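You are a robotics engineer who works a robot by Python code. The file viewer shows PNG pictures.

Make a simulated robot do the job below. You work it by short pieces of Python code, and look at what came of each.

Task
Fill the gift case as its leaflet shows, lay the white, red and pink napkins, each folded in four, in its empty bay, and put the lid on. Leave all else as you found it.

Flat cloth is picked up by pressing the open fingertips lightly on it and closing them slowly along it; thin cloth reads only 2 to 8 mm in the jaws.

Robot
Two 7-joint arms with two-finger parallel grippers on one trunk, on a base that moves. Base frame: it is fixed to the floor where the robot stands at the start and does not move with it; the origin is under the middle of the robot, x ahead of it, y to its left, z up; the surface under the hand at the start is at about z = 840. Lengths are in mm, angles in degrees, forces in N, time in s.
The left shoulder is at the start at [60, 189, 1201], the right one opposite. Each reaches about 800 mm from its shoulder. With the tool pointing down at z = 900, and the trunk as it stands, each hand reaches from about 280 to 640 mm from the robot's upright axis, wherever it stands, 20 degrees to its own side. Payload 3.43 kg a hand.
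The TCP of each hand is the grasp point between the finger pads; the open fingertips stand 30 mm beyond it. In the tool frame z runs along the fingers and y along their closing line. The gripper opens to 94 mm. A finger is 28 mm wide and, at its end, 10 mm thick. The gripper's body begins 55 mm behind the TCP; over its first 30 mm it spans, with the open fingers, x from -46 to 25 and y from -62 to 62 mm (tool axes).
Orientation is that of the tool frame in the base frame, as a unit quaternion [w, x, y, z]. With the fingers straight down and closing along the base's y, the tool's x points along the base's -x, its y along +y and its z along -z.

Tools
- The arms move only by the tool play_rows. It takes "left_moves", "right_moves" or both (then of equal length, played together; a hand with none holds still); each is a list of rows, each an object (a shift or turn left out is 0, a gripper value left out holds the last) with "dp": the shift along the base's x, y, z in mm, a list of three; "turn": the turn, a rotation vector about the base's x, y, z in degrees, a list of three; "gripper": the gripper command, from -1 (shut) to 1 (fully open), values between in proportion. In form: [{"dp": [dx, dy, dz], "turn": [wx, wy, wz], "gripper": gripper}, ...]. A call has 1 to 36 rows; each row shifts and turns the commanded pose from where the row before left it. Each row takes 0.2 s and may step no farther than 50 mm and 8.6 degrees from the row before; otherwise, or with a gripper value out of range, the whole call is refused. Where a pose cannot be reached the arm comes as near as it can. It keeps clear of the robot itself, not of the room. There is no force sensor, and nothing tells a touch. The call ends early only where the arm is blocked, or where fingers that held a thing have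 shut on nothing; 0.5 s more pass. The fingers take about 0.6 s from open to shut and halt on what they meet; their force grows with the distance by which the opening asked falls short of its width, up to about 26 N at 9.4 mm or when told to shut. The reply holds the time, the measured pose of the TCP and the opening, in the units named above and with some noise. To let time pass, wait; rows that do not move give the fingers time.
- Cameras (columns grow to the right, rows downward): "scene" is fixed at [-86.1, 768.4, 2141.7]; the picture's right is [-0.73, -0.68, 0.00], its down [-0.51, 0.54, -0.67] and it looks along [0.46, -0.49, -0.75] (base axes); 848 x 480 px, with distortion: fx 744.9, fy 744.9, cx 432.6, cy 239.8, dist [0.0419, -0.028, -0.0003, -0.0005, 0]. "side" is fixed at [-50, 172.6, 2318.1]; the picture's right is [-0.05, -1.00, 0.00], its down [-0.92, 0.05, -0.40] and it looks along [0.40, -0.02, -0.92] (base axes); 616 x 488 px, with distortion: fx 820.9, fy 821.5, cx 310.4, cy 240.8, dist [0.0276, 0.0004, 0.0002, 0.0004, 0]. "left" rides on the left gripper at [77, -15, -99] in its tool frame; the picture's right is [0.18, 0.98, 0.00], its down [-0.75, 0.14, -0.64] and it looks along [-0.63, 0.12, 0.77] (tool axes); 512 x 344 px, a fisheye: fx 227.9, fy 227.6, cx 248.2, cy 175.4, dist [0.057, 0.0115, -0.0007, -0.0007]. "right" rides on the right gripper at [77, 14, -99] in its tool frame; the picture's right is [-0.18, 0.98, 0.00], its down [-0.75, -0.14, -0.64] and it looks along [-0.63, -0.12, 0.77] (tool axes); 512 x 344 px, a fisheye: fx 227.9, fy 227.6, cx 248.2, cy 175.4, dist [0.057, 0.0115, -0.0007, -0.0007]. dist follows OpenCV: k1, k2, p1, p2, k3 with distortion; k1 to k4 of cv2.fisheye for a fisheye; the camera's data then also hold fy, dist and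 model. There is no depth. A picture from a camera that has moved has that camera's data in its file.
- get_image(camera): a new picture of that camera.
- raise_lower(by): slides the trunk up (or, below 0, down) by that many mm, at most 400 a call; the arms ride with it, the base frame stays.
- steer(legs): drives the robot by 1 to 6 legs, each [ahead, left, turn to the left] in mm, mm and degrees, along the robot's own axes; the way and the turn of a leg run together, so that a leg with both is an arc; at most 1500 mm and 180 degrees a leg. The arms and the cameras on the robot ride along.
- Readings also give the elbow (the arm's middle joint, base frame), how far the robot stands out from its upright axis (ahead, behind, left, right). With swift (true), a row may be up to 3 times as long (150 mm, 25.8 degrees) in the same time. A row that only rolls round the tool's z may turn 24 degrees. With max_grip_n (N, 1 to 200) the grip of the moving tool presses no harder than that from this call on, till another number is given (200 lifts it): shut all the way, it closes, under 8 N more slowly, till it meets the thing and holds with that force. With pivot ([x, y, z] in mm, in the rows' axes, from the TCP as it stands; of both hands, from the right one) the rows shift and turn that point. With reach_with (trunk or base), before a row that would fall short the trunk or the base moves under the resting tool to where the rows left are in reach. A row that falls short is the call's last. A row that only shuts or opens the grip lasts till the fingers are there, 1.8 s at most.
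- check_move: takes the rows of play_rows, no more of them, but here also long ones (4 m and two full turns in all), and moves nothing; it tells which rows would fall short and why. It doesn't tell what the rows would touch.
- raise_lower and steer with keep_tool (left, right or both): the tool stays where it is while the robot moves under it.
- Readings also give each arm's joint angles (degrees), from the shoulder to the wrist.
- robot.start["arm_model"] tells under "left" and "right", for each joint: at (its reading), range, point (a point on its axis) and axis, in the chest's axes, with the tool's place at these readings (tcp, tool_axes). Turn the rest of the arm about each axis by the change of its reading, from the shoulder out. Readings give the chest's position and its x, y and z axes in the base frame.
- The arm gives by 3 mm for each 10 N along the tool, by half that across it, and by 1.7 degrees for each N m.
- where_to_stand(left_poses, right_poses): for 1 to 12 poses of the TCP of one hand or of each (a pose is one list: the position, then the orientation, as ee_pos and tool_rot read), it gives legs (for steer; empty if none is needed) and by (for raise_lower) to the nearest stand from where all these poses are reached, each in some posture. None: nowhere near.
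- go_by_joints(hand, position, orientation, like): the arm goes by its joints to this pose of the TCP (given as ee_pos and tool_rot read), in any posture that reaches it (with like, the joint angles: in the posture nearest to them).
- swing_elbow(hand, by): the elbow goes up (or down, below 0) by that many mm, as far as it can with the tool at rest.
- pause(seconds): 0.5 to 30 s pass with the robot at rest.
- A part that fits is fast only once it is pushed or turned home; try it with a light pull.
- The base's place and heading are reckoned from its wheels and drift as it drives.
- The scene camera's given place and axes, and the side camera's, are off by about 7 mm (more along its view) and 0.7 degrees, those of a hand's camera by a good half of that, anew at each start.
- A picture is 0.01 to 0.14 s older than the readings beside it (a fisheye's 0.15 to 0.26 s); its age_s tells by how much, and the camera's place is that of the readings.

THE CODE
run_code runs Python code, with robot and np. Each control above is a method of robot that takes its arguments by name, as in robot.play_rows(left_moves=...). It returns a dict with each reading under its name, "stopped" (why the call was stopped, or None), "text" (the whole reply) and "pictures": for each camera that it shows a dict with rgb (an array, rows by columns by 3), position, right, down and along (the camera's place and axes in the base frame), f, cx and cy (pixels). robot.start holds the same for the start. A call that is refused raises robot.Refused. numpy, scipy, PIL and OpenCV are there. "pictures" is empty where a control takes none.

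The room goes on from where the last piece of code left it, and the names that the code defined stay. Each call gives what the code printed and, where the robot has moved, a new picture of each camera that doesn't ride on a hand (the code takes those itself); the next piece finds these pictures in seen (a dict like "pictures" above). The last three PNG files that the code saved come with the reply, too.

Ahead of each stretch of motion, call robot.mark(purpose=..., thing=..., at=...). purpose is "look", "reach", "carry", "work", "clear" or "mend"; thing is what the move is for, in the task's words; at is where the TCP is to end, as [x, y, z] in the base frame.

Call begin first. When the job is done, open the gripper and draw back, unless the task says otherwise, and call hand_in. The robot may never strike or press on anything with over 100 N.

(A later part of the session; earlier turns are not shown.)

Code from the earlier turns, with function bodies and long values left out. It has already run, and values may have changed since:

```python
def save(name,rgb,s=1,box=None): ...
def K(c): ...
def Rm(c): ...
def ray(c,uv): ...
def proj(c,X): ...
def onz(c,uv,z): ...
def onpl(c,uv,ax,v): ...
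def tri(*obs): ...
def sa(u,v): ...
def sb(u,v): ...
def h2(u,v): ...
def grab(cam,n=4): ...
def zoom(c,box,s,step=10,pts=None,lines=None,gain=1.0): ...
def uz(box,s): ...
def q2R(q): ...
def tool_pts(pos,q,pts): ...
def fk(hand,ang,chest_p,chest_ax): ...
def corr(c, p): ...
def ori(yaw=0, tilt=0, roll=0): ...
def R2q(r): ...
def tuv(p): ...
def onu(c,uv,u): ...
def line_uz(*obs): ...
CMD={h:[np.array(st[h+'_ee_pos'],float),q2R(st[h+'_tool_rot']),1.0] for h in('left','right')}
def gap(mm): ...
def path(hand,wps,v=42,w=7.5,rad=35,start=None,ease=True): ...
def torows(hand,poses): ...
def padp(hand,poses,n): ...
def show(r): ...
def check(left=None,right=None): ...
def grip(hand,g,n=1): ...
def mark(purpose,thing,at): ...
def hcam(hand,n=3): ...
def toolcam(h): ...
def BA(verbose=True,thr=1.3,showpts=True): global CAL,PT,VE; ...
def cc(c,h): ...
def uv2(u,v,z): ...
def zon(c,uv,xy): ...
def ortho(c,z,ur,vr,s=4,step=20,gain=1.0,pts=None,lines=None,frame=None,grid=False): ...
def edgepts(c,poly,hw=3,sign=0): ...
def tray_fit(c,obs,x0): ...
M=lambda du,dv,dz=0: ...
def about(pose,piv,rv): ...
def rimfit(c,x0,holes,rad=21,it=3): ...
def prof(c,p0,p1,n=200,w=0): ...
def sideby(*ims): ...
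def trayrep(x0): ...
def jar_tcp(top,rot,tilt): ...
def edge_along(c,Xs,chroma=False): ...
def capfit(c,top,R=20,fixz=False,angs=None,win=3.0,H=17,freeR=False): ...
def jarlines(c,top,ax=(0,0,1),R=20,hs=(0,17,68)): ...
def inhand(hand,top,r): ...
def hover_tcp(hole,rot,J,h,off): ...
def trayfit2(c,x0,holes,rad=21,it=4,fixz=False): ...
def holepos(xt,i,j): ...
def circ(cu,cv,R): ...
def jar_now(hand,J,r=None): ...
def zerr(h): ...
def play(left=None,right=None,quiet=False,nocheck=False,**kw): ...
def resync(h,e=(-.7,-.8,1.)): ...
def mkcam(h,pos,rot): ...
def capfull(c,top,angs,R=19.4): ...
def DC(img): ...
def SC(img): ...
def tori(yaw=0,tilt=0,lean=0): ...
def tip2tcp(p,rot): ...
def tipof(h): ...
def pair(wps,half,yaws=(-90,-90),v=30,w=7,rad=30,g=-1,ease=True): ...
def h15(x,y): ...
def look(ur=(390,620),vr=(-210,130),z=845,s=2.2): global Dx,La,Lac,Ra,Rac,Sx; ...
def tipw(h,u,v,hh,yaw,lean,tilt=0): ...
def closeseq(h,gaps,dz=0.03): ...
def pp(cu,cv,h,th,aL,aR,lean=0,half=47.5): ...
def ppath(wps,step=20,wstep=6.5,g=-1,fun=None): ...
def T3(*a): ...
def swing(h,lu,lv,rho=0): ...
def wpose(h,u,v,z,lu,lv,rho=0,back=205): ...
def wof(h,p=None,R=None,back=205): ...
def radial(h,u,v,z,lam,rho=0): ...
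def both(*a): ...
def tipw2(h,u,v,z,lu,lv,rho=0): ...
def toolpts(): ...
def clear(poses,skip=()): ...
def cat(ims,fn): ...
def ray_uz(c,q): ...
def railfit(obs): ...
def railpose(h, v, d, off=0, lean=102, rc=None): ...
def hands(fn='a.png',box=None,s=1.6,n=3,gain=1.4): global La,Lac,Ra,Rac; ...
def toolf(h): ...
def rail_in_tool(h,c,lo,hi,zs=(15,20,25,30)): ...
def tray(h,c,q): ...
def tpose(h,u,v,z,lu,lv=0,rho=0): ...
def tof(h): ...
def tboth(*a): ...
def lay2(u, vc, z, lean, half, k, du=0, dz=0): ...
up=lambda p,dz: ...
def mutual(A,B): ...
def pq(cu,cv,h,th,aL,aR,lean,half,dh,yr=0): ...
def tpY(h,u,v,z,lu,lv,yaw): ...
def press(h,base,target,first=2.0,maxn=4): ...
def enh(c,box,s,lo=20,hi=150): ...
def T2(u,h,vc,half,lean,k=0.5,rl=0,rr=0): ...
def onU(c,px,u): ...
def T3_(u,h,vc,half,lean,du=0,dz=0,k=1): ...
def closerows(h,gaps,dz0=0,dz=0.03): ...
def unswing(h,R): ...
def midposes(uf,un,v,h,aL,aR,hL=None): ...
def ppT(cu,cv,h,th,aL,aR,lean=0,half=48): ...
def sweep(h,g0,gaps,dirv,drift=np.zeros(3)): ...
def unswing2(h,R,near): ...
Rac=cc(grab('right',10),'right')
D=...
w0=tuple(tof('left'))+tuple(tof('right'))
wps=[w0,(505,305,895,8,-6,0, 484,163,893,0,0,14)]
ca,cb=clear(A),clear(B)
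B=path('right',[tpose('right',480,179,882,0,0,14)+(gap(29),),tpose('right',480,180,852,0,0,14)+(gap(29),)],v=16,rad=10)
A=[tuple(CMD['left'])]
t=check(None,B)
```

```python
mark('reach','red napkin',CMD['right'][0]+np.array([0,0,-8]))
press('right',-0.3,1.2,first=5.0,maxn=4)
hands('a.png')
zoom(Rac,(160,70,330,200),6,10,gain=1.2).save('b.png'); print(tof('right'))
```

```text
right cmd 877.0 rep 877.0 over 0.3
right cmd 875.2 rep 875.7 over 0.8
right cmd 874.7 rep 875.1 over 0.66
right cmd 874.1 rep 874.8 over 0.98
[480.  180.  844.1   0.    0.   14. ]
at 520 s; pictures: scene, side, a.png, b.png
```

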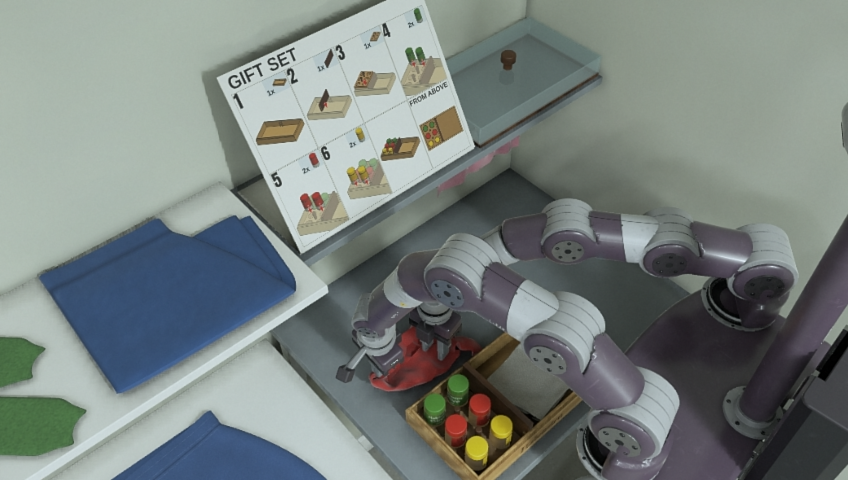

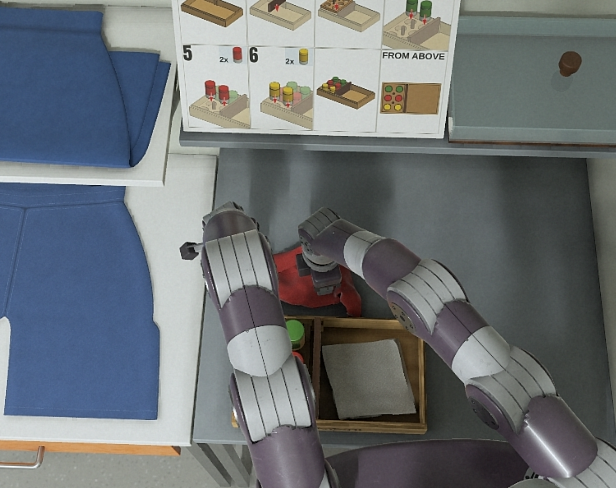

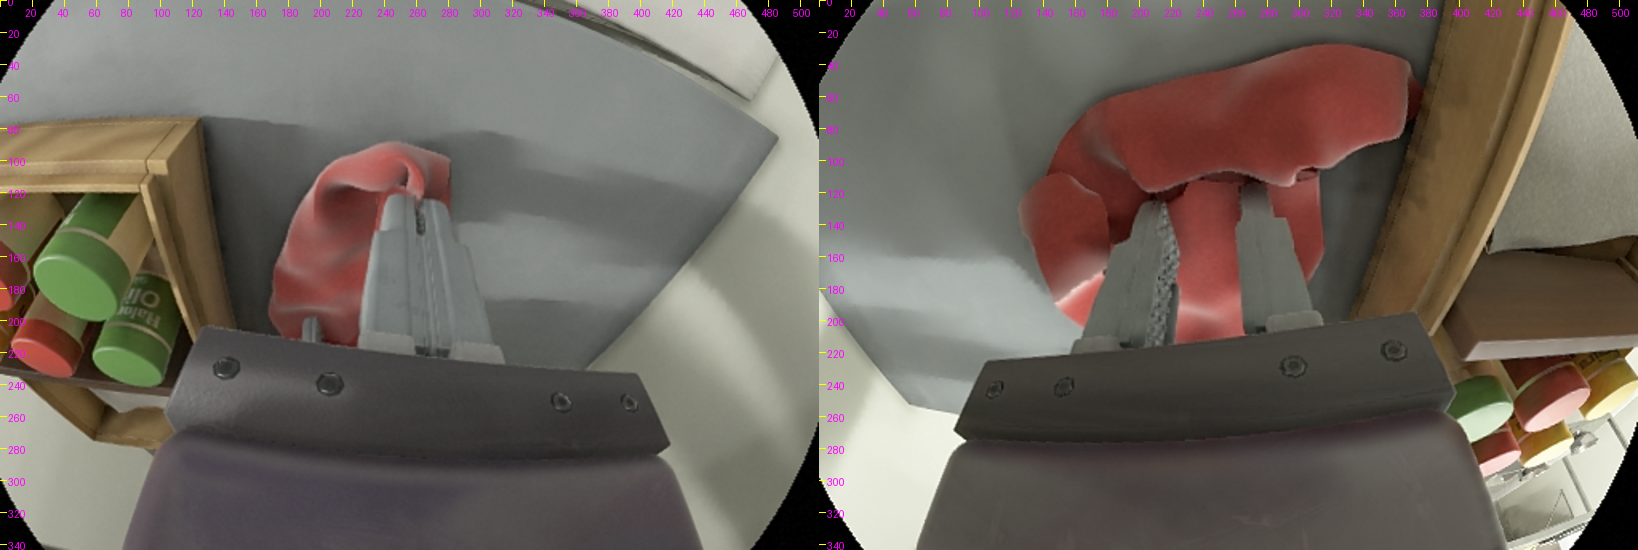

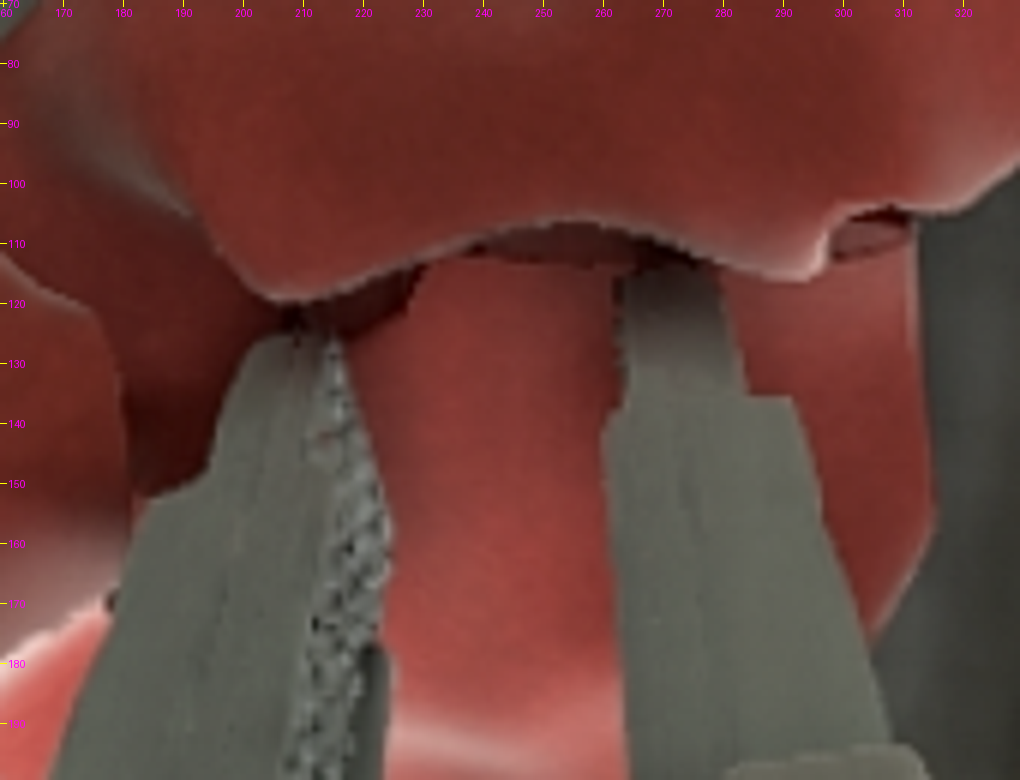

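```python
mark('reach','red napkin',CMD['right'][0])
r=play(None,closerows('right',[25,21,17,13]),max_grip_n=25)
c1=cc(grab('right',3),'right')
r=play(None,closerows('right',[9,-1,-1]),max_grip_n=25)
hands('a.png')
cat([zoom(c1,(170,70,320,200),6,10,gain=1.2),zoom(Rac,(170,70,320,200),6,10,gain=1.2)],'b.png')
```

```text
left [527.5 260.6 924.1] err [ 0.3  0.1 -0.4] [ 0.2  0.1 -0.1] gap 1.8 J [12.0, 49.9, 14.2, 85.0, 18.1, 26.0, -123.5] elb [332.9, 247.0, 1342.0]
right [494.  135.8 874.3] err [-0.6  0.9  0.3] [-0.3  0.2 -0.1] gap 13.1 J [-36.9, 79.1, -3.9, 57.5, -0.1, 47.5, -61.6] elb [314.9, 2.0, 1239.0]
t 521.6 chest [2.8, 1.7, 1201.2] stopped None
left [527.5 260.6 924.1] err [ 0.3  0.1 -0.4] [ 0.2  0.1 -0.1] gap 1.8 J [12.0, 49.9, 14.2, 84.9, 18.1, 26.0, -123.5] elb [332.9, 247.0, 1342.0]
right [493.9 135.7 874.2] err [-0.7  0.8  0.2] [-0.  -0.  -0.1] gap 2.6 J [-36.8, 78.6, -3.6, 58.1, 0.0, 46.7, -61.7] elb [314.9, 1.9, 1240.0]
t 523.0 chest [2.8, 1.7, 1201.2] stopped None
at 523 s; pictures: scene, side, a.png, b.png
```

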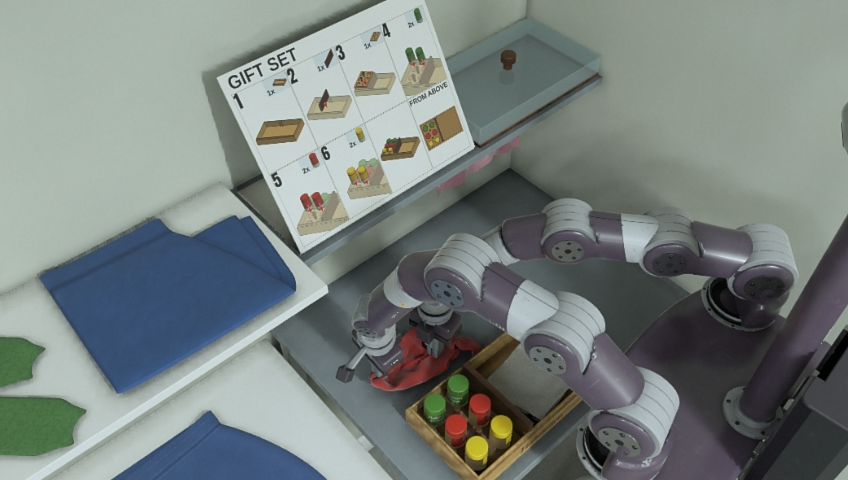

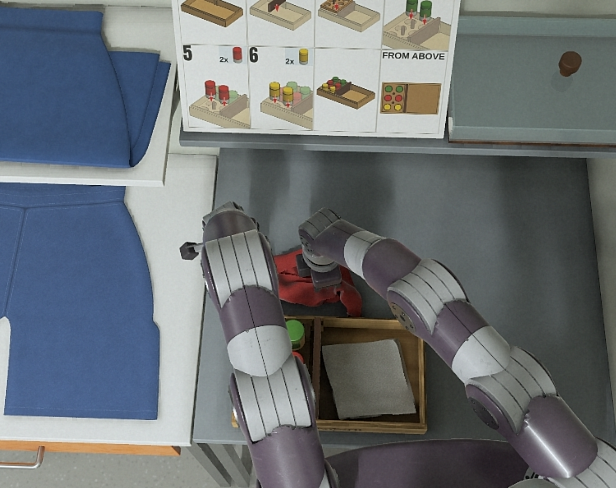

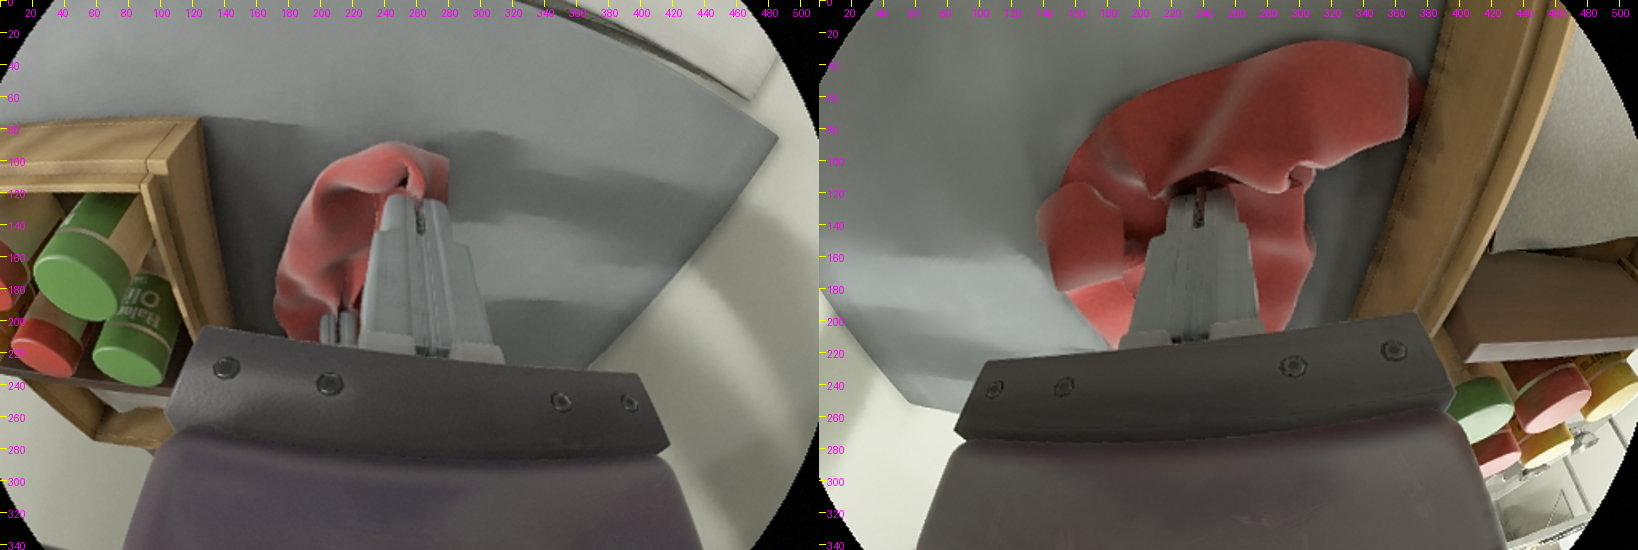

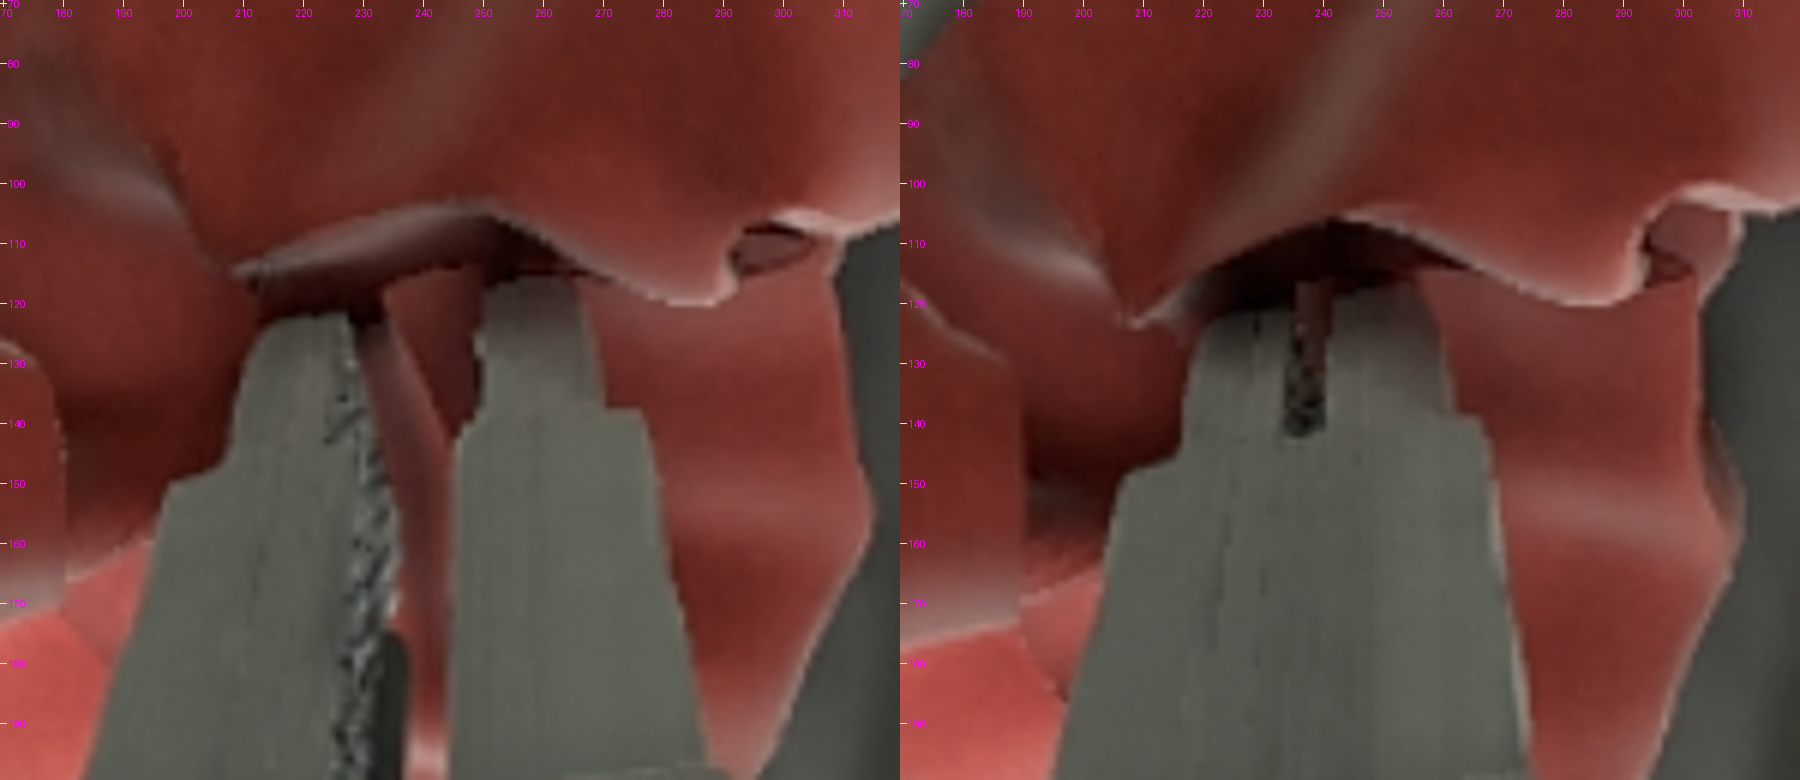

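```python
w0=tuple(tof('left'))+tuple(tof('right'))
wps=[w0,(503,300,905,8,-6,0, 480,172,872,1,0,12),(488,262,975,10,-2,25, 478,98,965,8,0,0)]
A,B=ppath(wps,step=20,fun=tboth)
t=check(A,B); print(len(A),t); print(mutual(A,B)); ca,cb=clear(A),clear(B); print(ca,cb)
if 'every row' in t and min(mutual(A,B))>=25 and min(ca['shelf'][0],cb['shelf'][0])>20:
    mark('mend','red napkin',B[-1][0])
    r=play(A,B,max_grip_n=25)
    hands('a.png')
    S=SC(grab('scene',4)); D=DC(grab('side',4))
    cat([zoom(S,(330,220,530,400),4.2,20,gain=1.3),zoom(D,(240,180,420,340),4.5,20,gain=1.3)],'b.png')
```

```text
10 every row is in reach
[40, 40, 44, 47, 55, 62, 61, 61, 60, 60]
{'shelf': (48, 5), 'leaflet': (54, 6), 'wshelf': (63, 5), 'wall': (538, 9), 'case': (74, 2), 'jars': (73, 0), 'table': (52, 0)} {'shelf': (48, 6), 'leaflet': (54, 6), 'wshelf': (205, 2), 'wall': (344, 9), 'case': (42, 0), 'jars': (26, 0), 'table': (10, 0)}
left [ 505.4  217.2 1004.2] err [ 0.4 -0.1 -0.3] [-0.1  0.4  0.1] gap 1.8 J [5.3, 34.8, 12.9, 98.4, 9.1, 24.8, -83.6] elb [290.1, 209.8, 1413.1]
right [480.9  54.7 994.1] err [ 0.   0.9 -0.6] [ 0.1  0.1 -0.2] gap 2.6 J [-32.1, 47.2, 3.0, 90.0, -8.5, 33.6, -45.6] elb [281.0, -50.0, 1383.8]
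t 525.5 chest [2.6, 1.2, 1201.1] stopped None
at 526 s; pictures: scene, side, a.png, b.png
```

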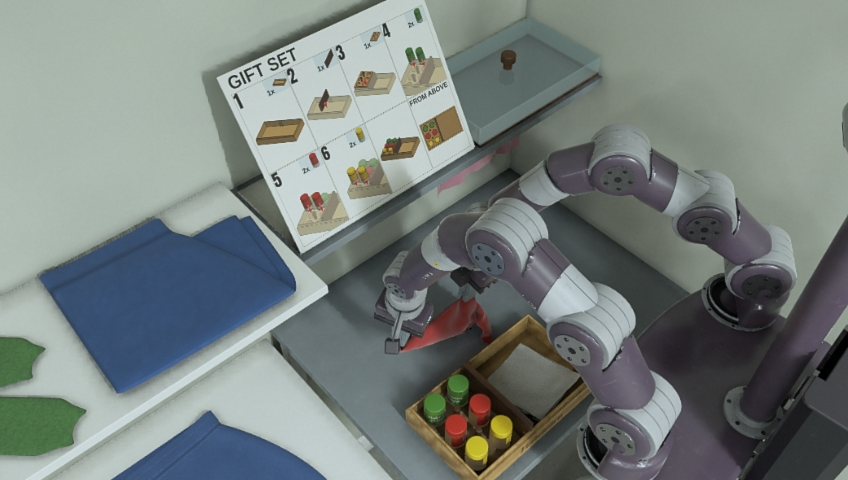

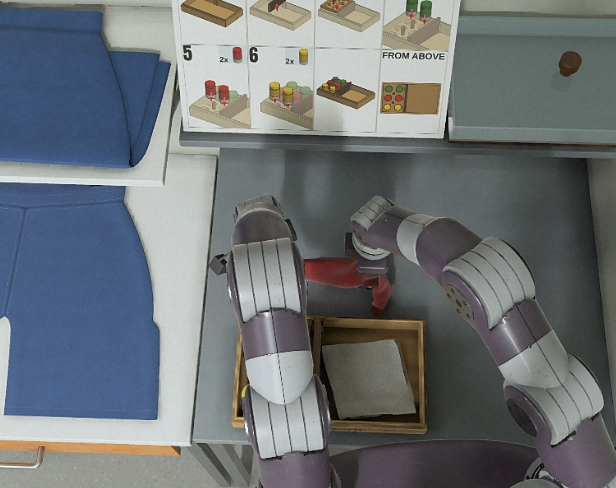

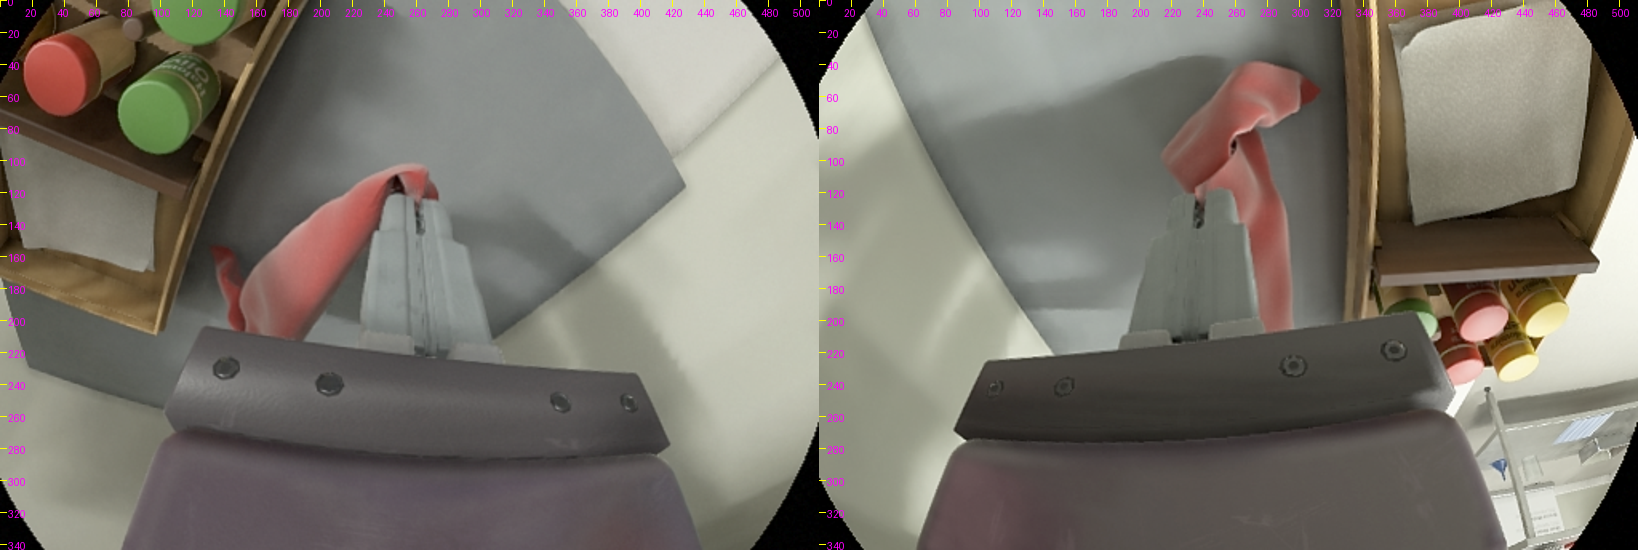

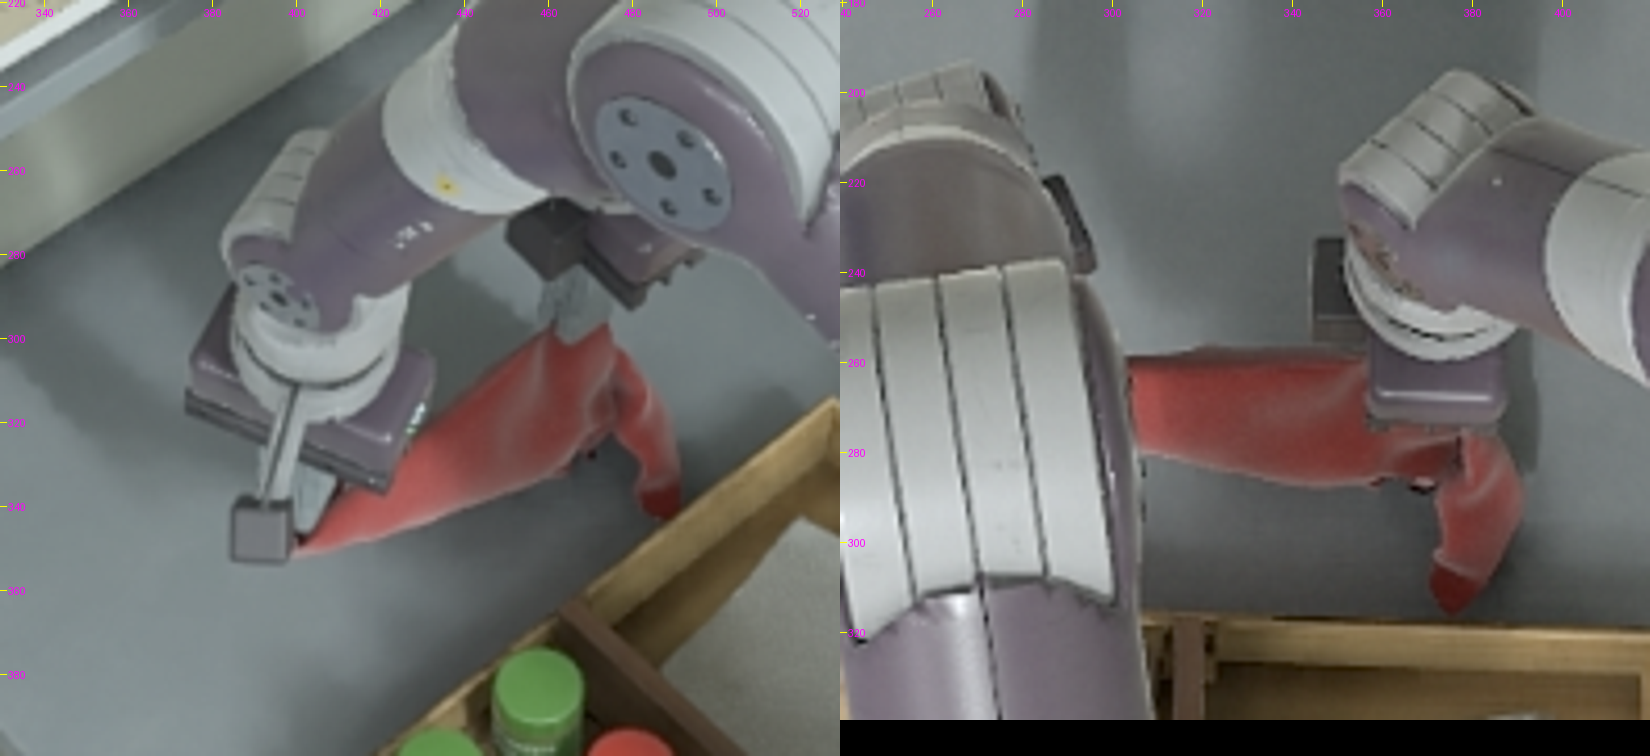

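```python
Rac=cc(grab('right',8),'right'); Lac=cc(grab('left',8),'left')
cat([zoom(Rac,(195,30,325,170),7,10,gain=1.1),zoom(Lac,(120,85,290,225),5.5,10,gain=1.1)],'b.png')
```

```text
at 526 s; pictures: b.png
```

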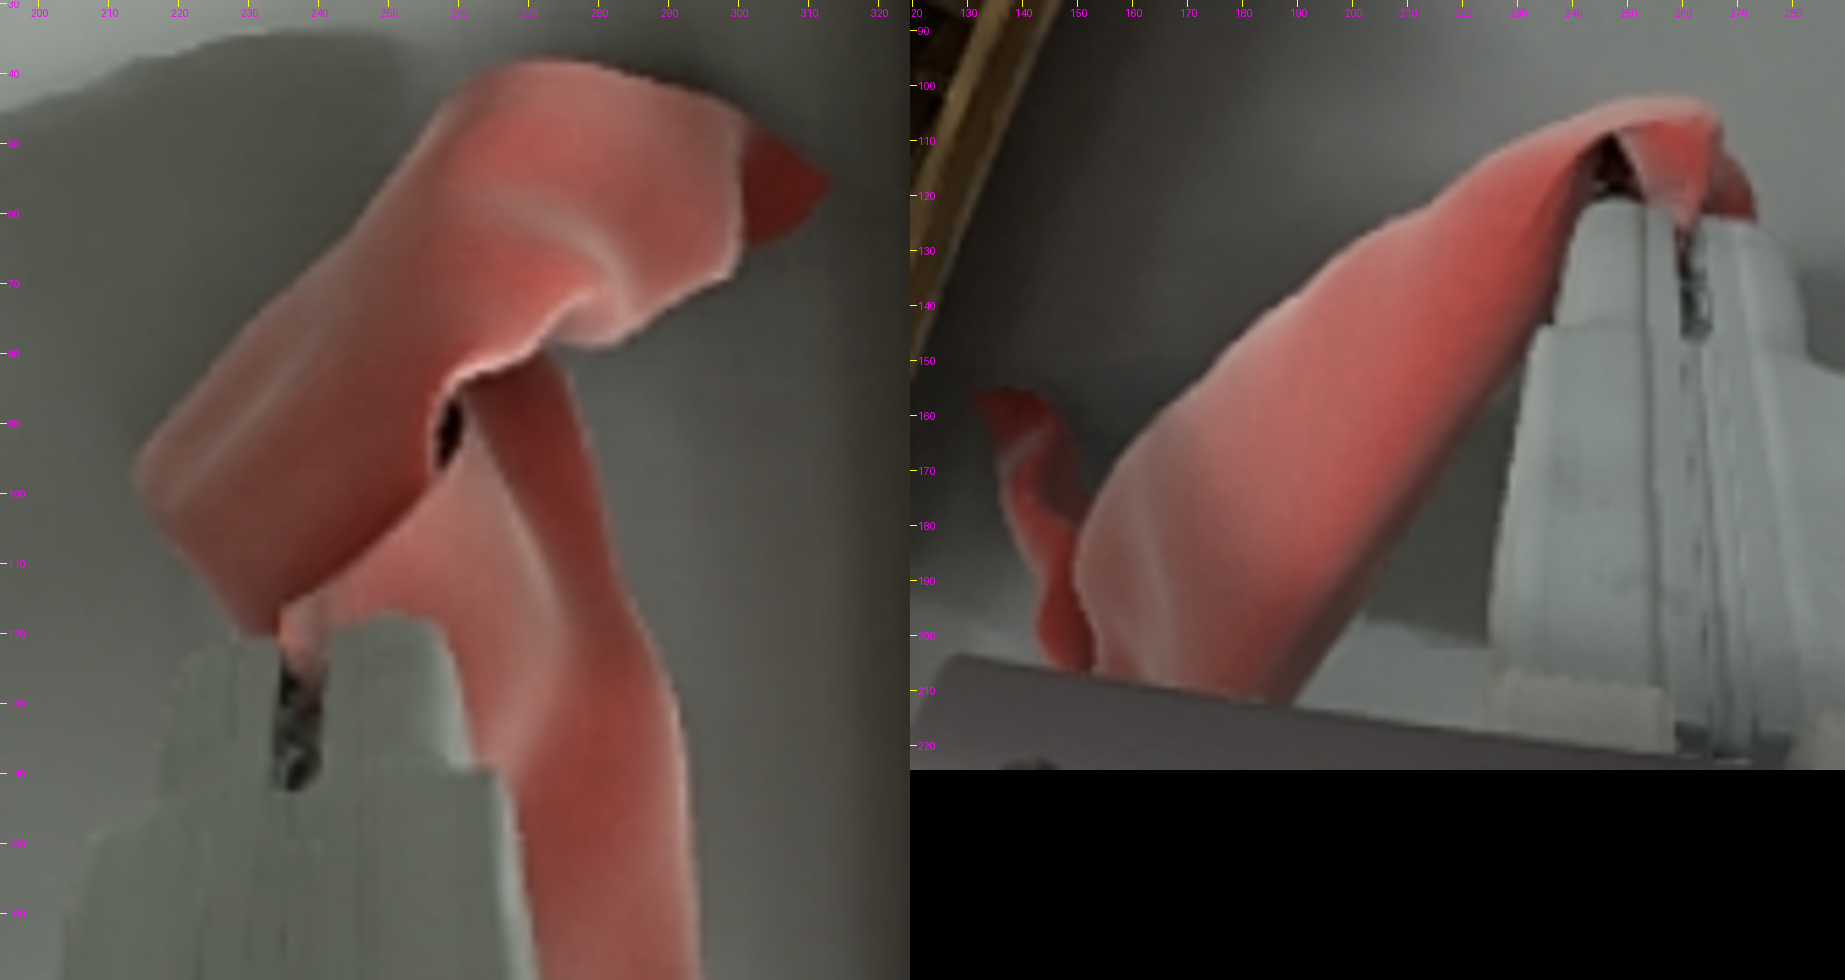

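```python
w0=tuple(tof('left'))+tuple(tof('right'))
wps=[w0,(500,268,925,9,-3,12, 485,110,905,4,0,4),(505,272,893,8,-4,0, 490,122,862,0,0,8)]
A,B=ppath(wps,step=20,fun=tboth)
p,R,_=B[-1]
B2=[(p,R,gap(14)),(p,R,gap(26))]+path('right',[(p+M(-2,4,40),R,gap(27))],v=16,start=[p,R,gap(26)])
t=check(A,B+B2); print(len(A),t); print(mutual(A,B+B2)); ca,cb=clear(A),clear(B+B2); print(ca,cb)
if 'every row' in t and min(mutual(A,B+B2))>=25 and min(ca['shelf'][0],cb['shelf'][0])>20:
    mark('mend','red napkin',B[-1][0])
    r=play(A,B,max_grip_n=25)
    r=play(None,B2,max_grip_n=25)
    hands('a.png')
    D=DC(grab('side',6))
    cat([ortho(Rac,865,(420,570),(50,200),s=6,gain=1.2),ortho(D,865,(420,570),(50,200),s=6,gain=1.2)],'b.png')
```

```text
7 every row is in reach
[60, 62, 65, 68, 69, 62, 58, 58, 58, 56, 56, 54, 53]
{'shelf': (50, 2), 'leaflet': (55, 1), 'wshelf': (80, 1), 'wall': (540, 0), 'case': (74, 4), 'jars': (66, 6), 'table': (49, 6)} {'shelf': (51, 2), 'leaflet': (56, 1), 'wshelf': (236, 12), 'wall': (345, 0), 'case': (56, 3), 'jars': (49, 8), 'table': (22, 6)}
left [524.1 226.4 922.6] err [ 0.1 -0.3 -0. ] [-0.  -0.3 -0.1] gap 1.8 J [7.0, 47.8, 16.2, 87.0, 15.1, 22.3, -115.9] elb [334.0, 222.1, 1347.0]
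right [498.4  77.  892.1] err [-0.8  0.8  0.1] [-0.1 -0.1 -0.2] gap 2.6 J [-31.3, 68.3, 1.5, 69.9, -0.2, 40.1, -61.0] elb [324.0, -29.1, 1283.0]
t 528.3 chest [2.7, 1.3, 1201.2] stopped None
left [524.4 226.6 922.5] err [ 0.4 -0.1 -0.1] [-0.  -0.3  0.1] gap 1.8 J [7.0, 47.9, 16.1, 87.0, 15.0, 22.3, -115.8] elb [334.0, 222.9, 1346.1]
right [497.3  81.3 931.8] err [-0.3  0.9 -0.2] [-0.2 -0.  -0.2] gap 26.6 J [-31.8, 63.4, 0.8, 72.2, -0.3, 43.5, -60.5] elb [315.0, -31.1, 1311.1]
t 530.3 chest [2.8, 1.4, 1201.2] stopped None
at 530 s; pictures: scene, side, a.png, b.png
```

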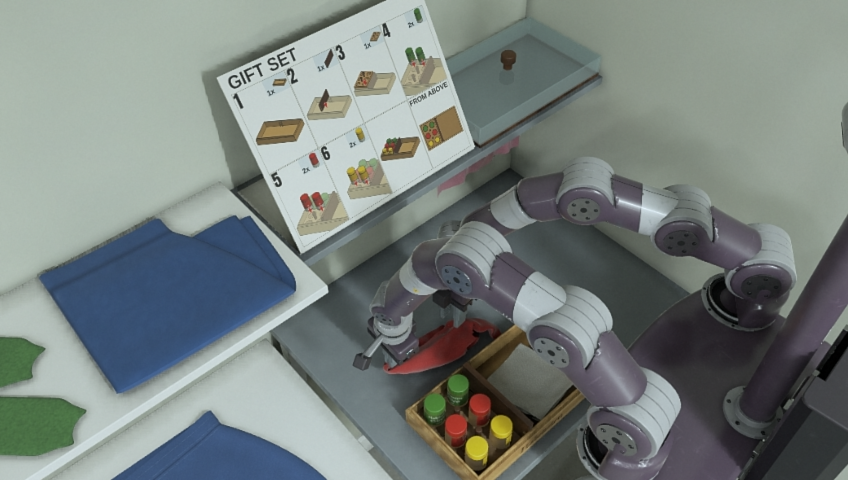

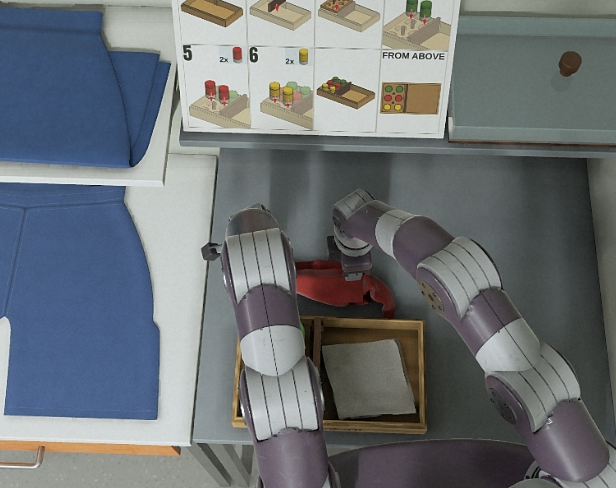

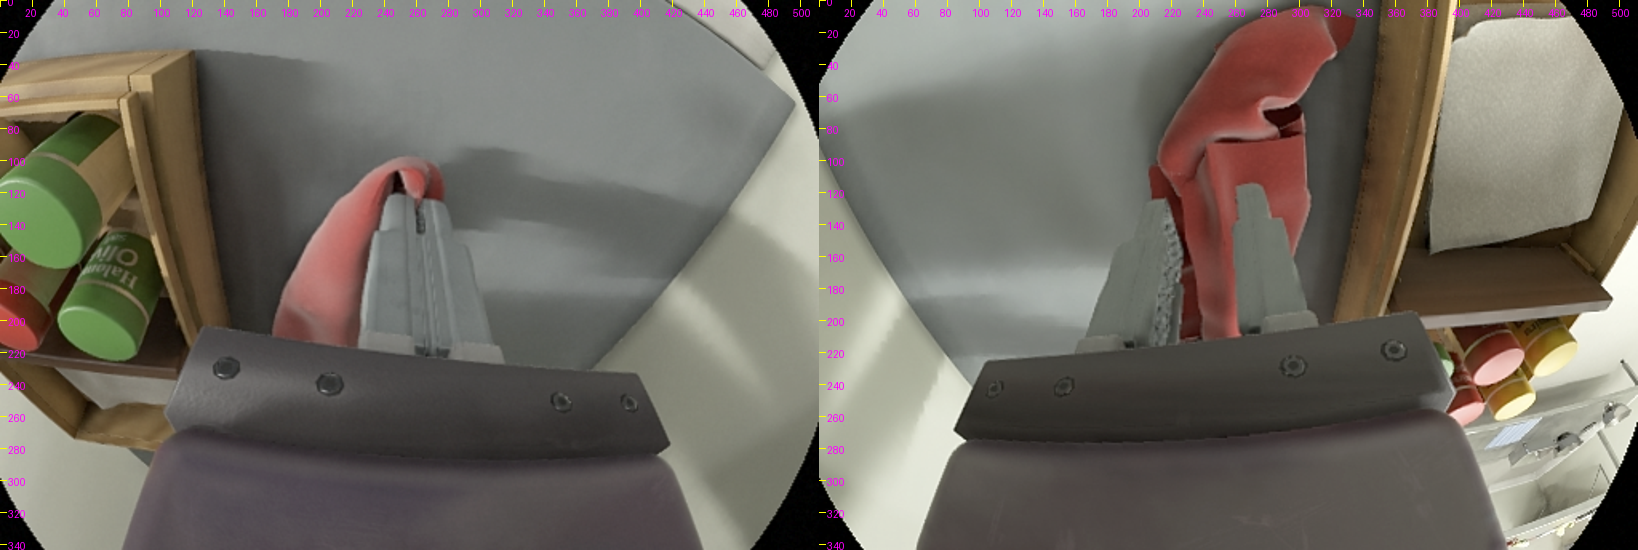

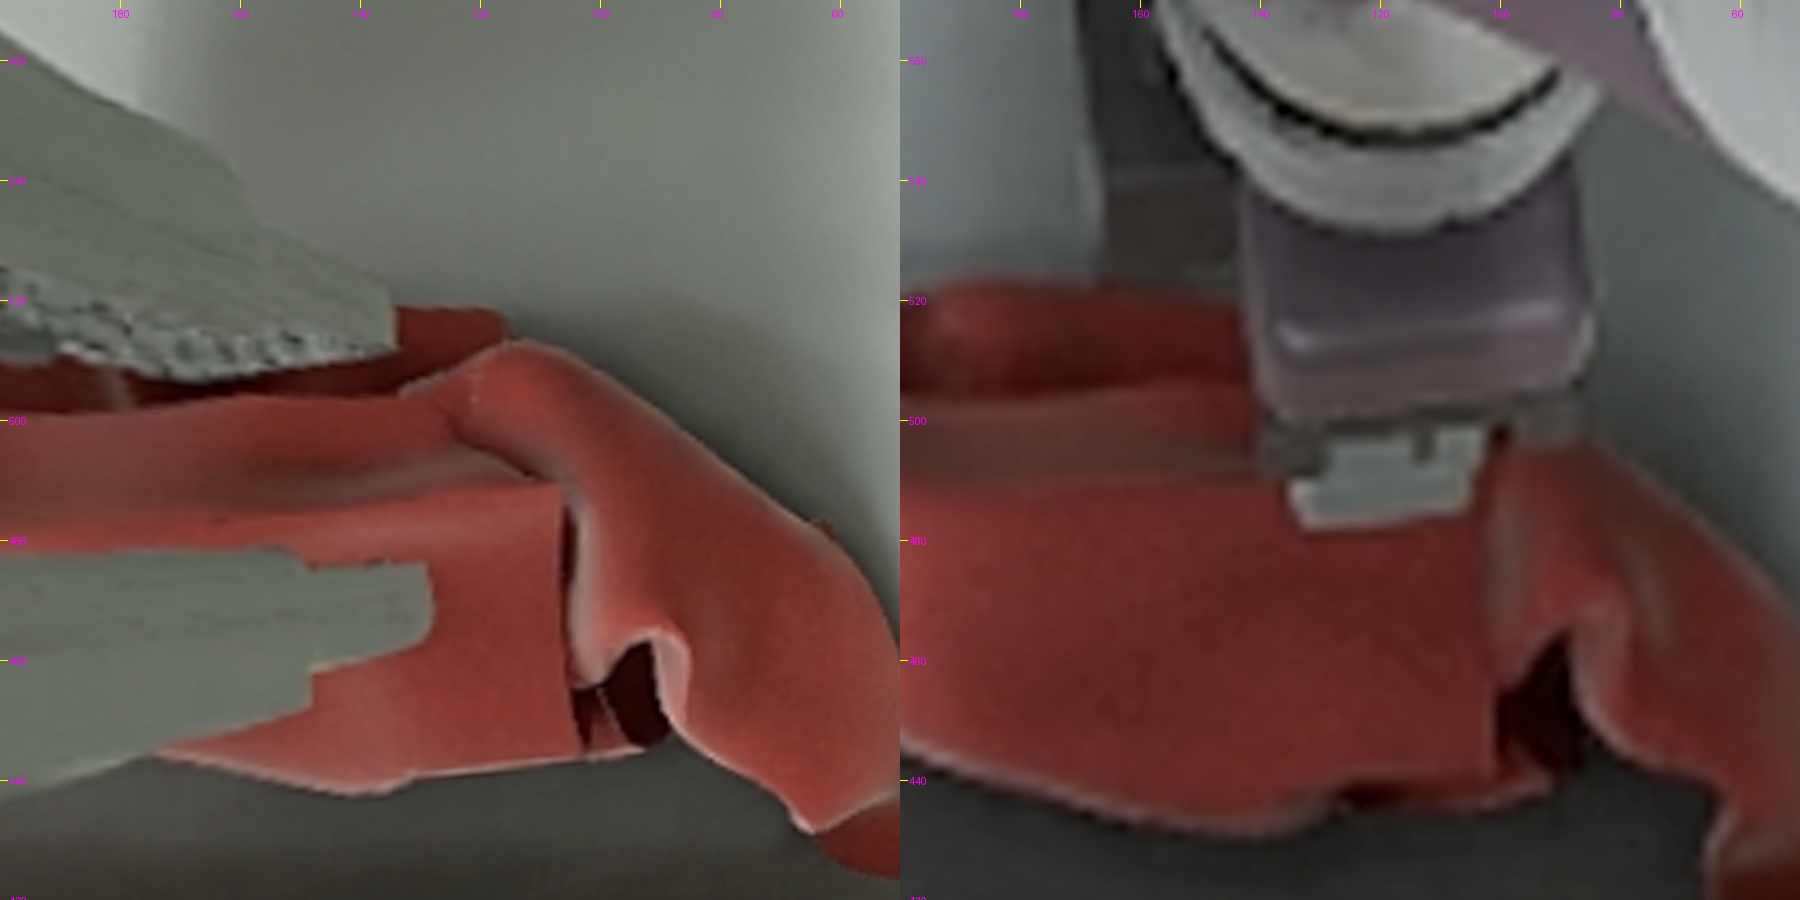

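```python
w0=tuple(tof('left'))+tuple(tof('right'))
l=(505,268,893,8,-9,0)
wps=[w0,l+(474,118,898,0,0,-55),l+(467,134,880,0,0,-90)]
A,B=ppath(wps,step=20,wstep=16,fun=tboth)
B=[(p,R,gap(29)) for p,R,g in B]
try:
    t=check(A,B)
except Exception as e:
    A,B=ppath(wps,step=20,wstep=7.5,fun=tboth); B=[(p,R,gap(29)) for p,R,g in B]; t=check(A,B)
print(len(A),t); print(mutual(A,B)); ca,cb=clear(A),clear(B); print(ca,cb)
```

```text
8 every row is in reach
[60, 57, 50, 52, 47, 47, 46, 42]
{'shelf': (66, 0), 'leaflet': (79, 0), 'wshelf': (99, 7), 'wall': (573, 0), 'case': (75, 7), 'jars': (64, 7), 'table': (48, 7)} {'shelf': (53, 0), 'leaflet': (67, 0), 'wshelf': (236, 7), 'wall': (360, 2), 'case': (43, 4), 'jars': (67, 7), 'table': (40, 7)}
at 530 s; pictures: scene, side
```

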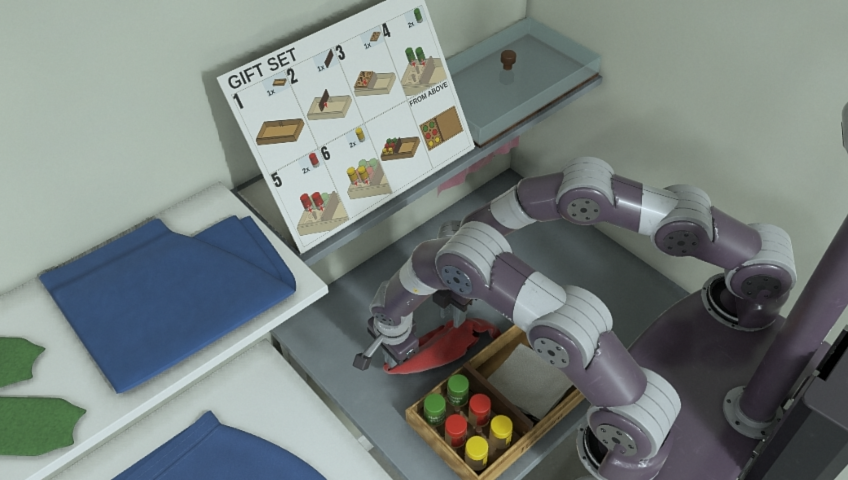

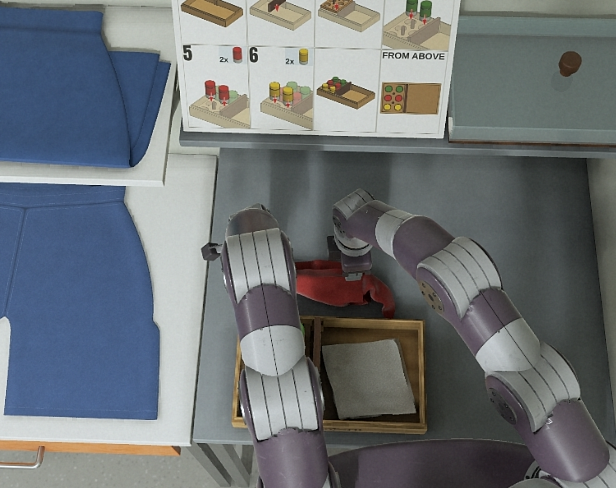

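```python
A,B=ppath(wps,step=20,wstep=7.5,fun=tboth); B=[(p,R,gap(29)) for p,R,g in B]
mark('mend','red napkin',B[-1][0])
r=play(A,B,max_grip_n=25)
hands('a.png')
cat([ortho(Rac,855,(410,540),(60,210),s=6,gain=1.2),zoom(Rac,(120,40,360,200),4.5,10,gain=1.1)],'b.png')
```

```text
left [524.5 225.5 923. ] err [0.6 0.3 0.7] [-0.2  0.1  0.3] gap 1.8 J [9.1, 48.3, 16.8, 85.0, 24.7, 26.3, -126.1] elb [334.1, 232.9, 1343.0]
right [477.1  90.9 909.7] err [-0.3  0.6 -0.3] [-0.  -0.2  0. ] gap 29.4 J [-33.9, 62.7, 4.6, 73.5, -0.3, 38.9, 39.5] elb [310.1, -20.9, 1303.9]
t 533.8 chest [2.9, 1.5, 1201.2] stopped None
at 534 s; pictures: scene, side, a.png, b.png
```

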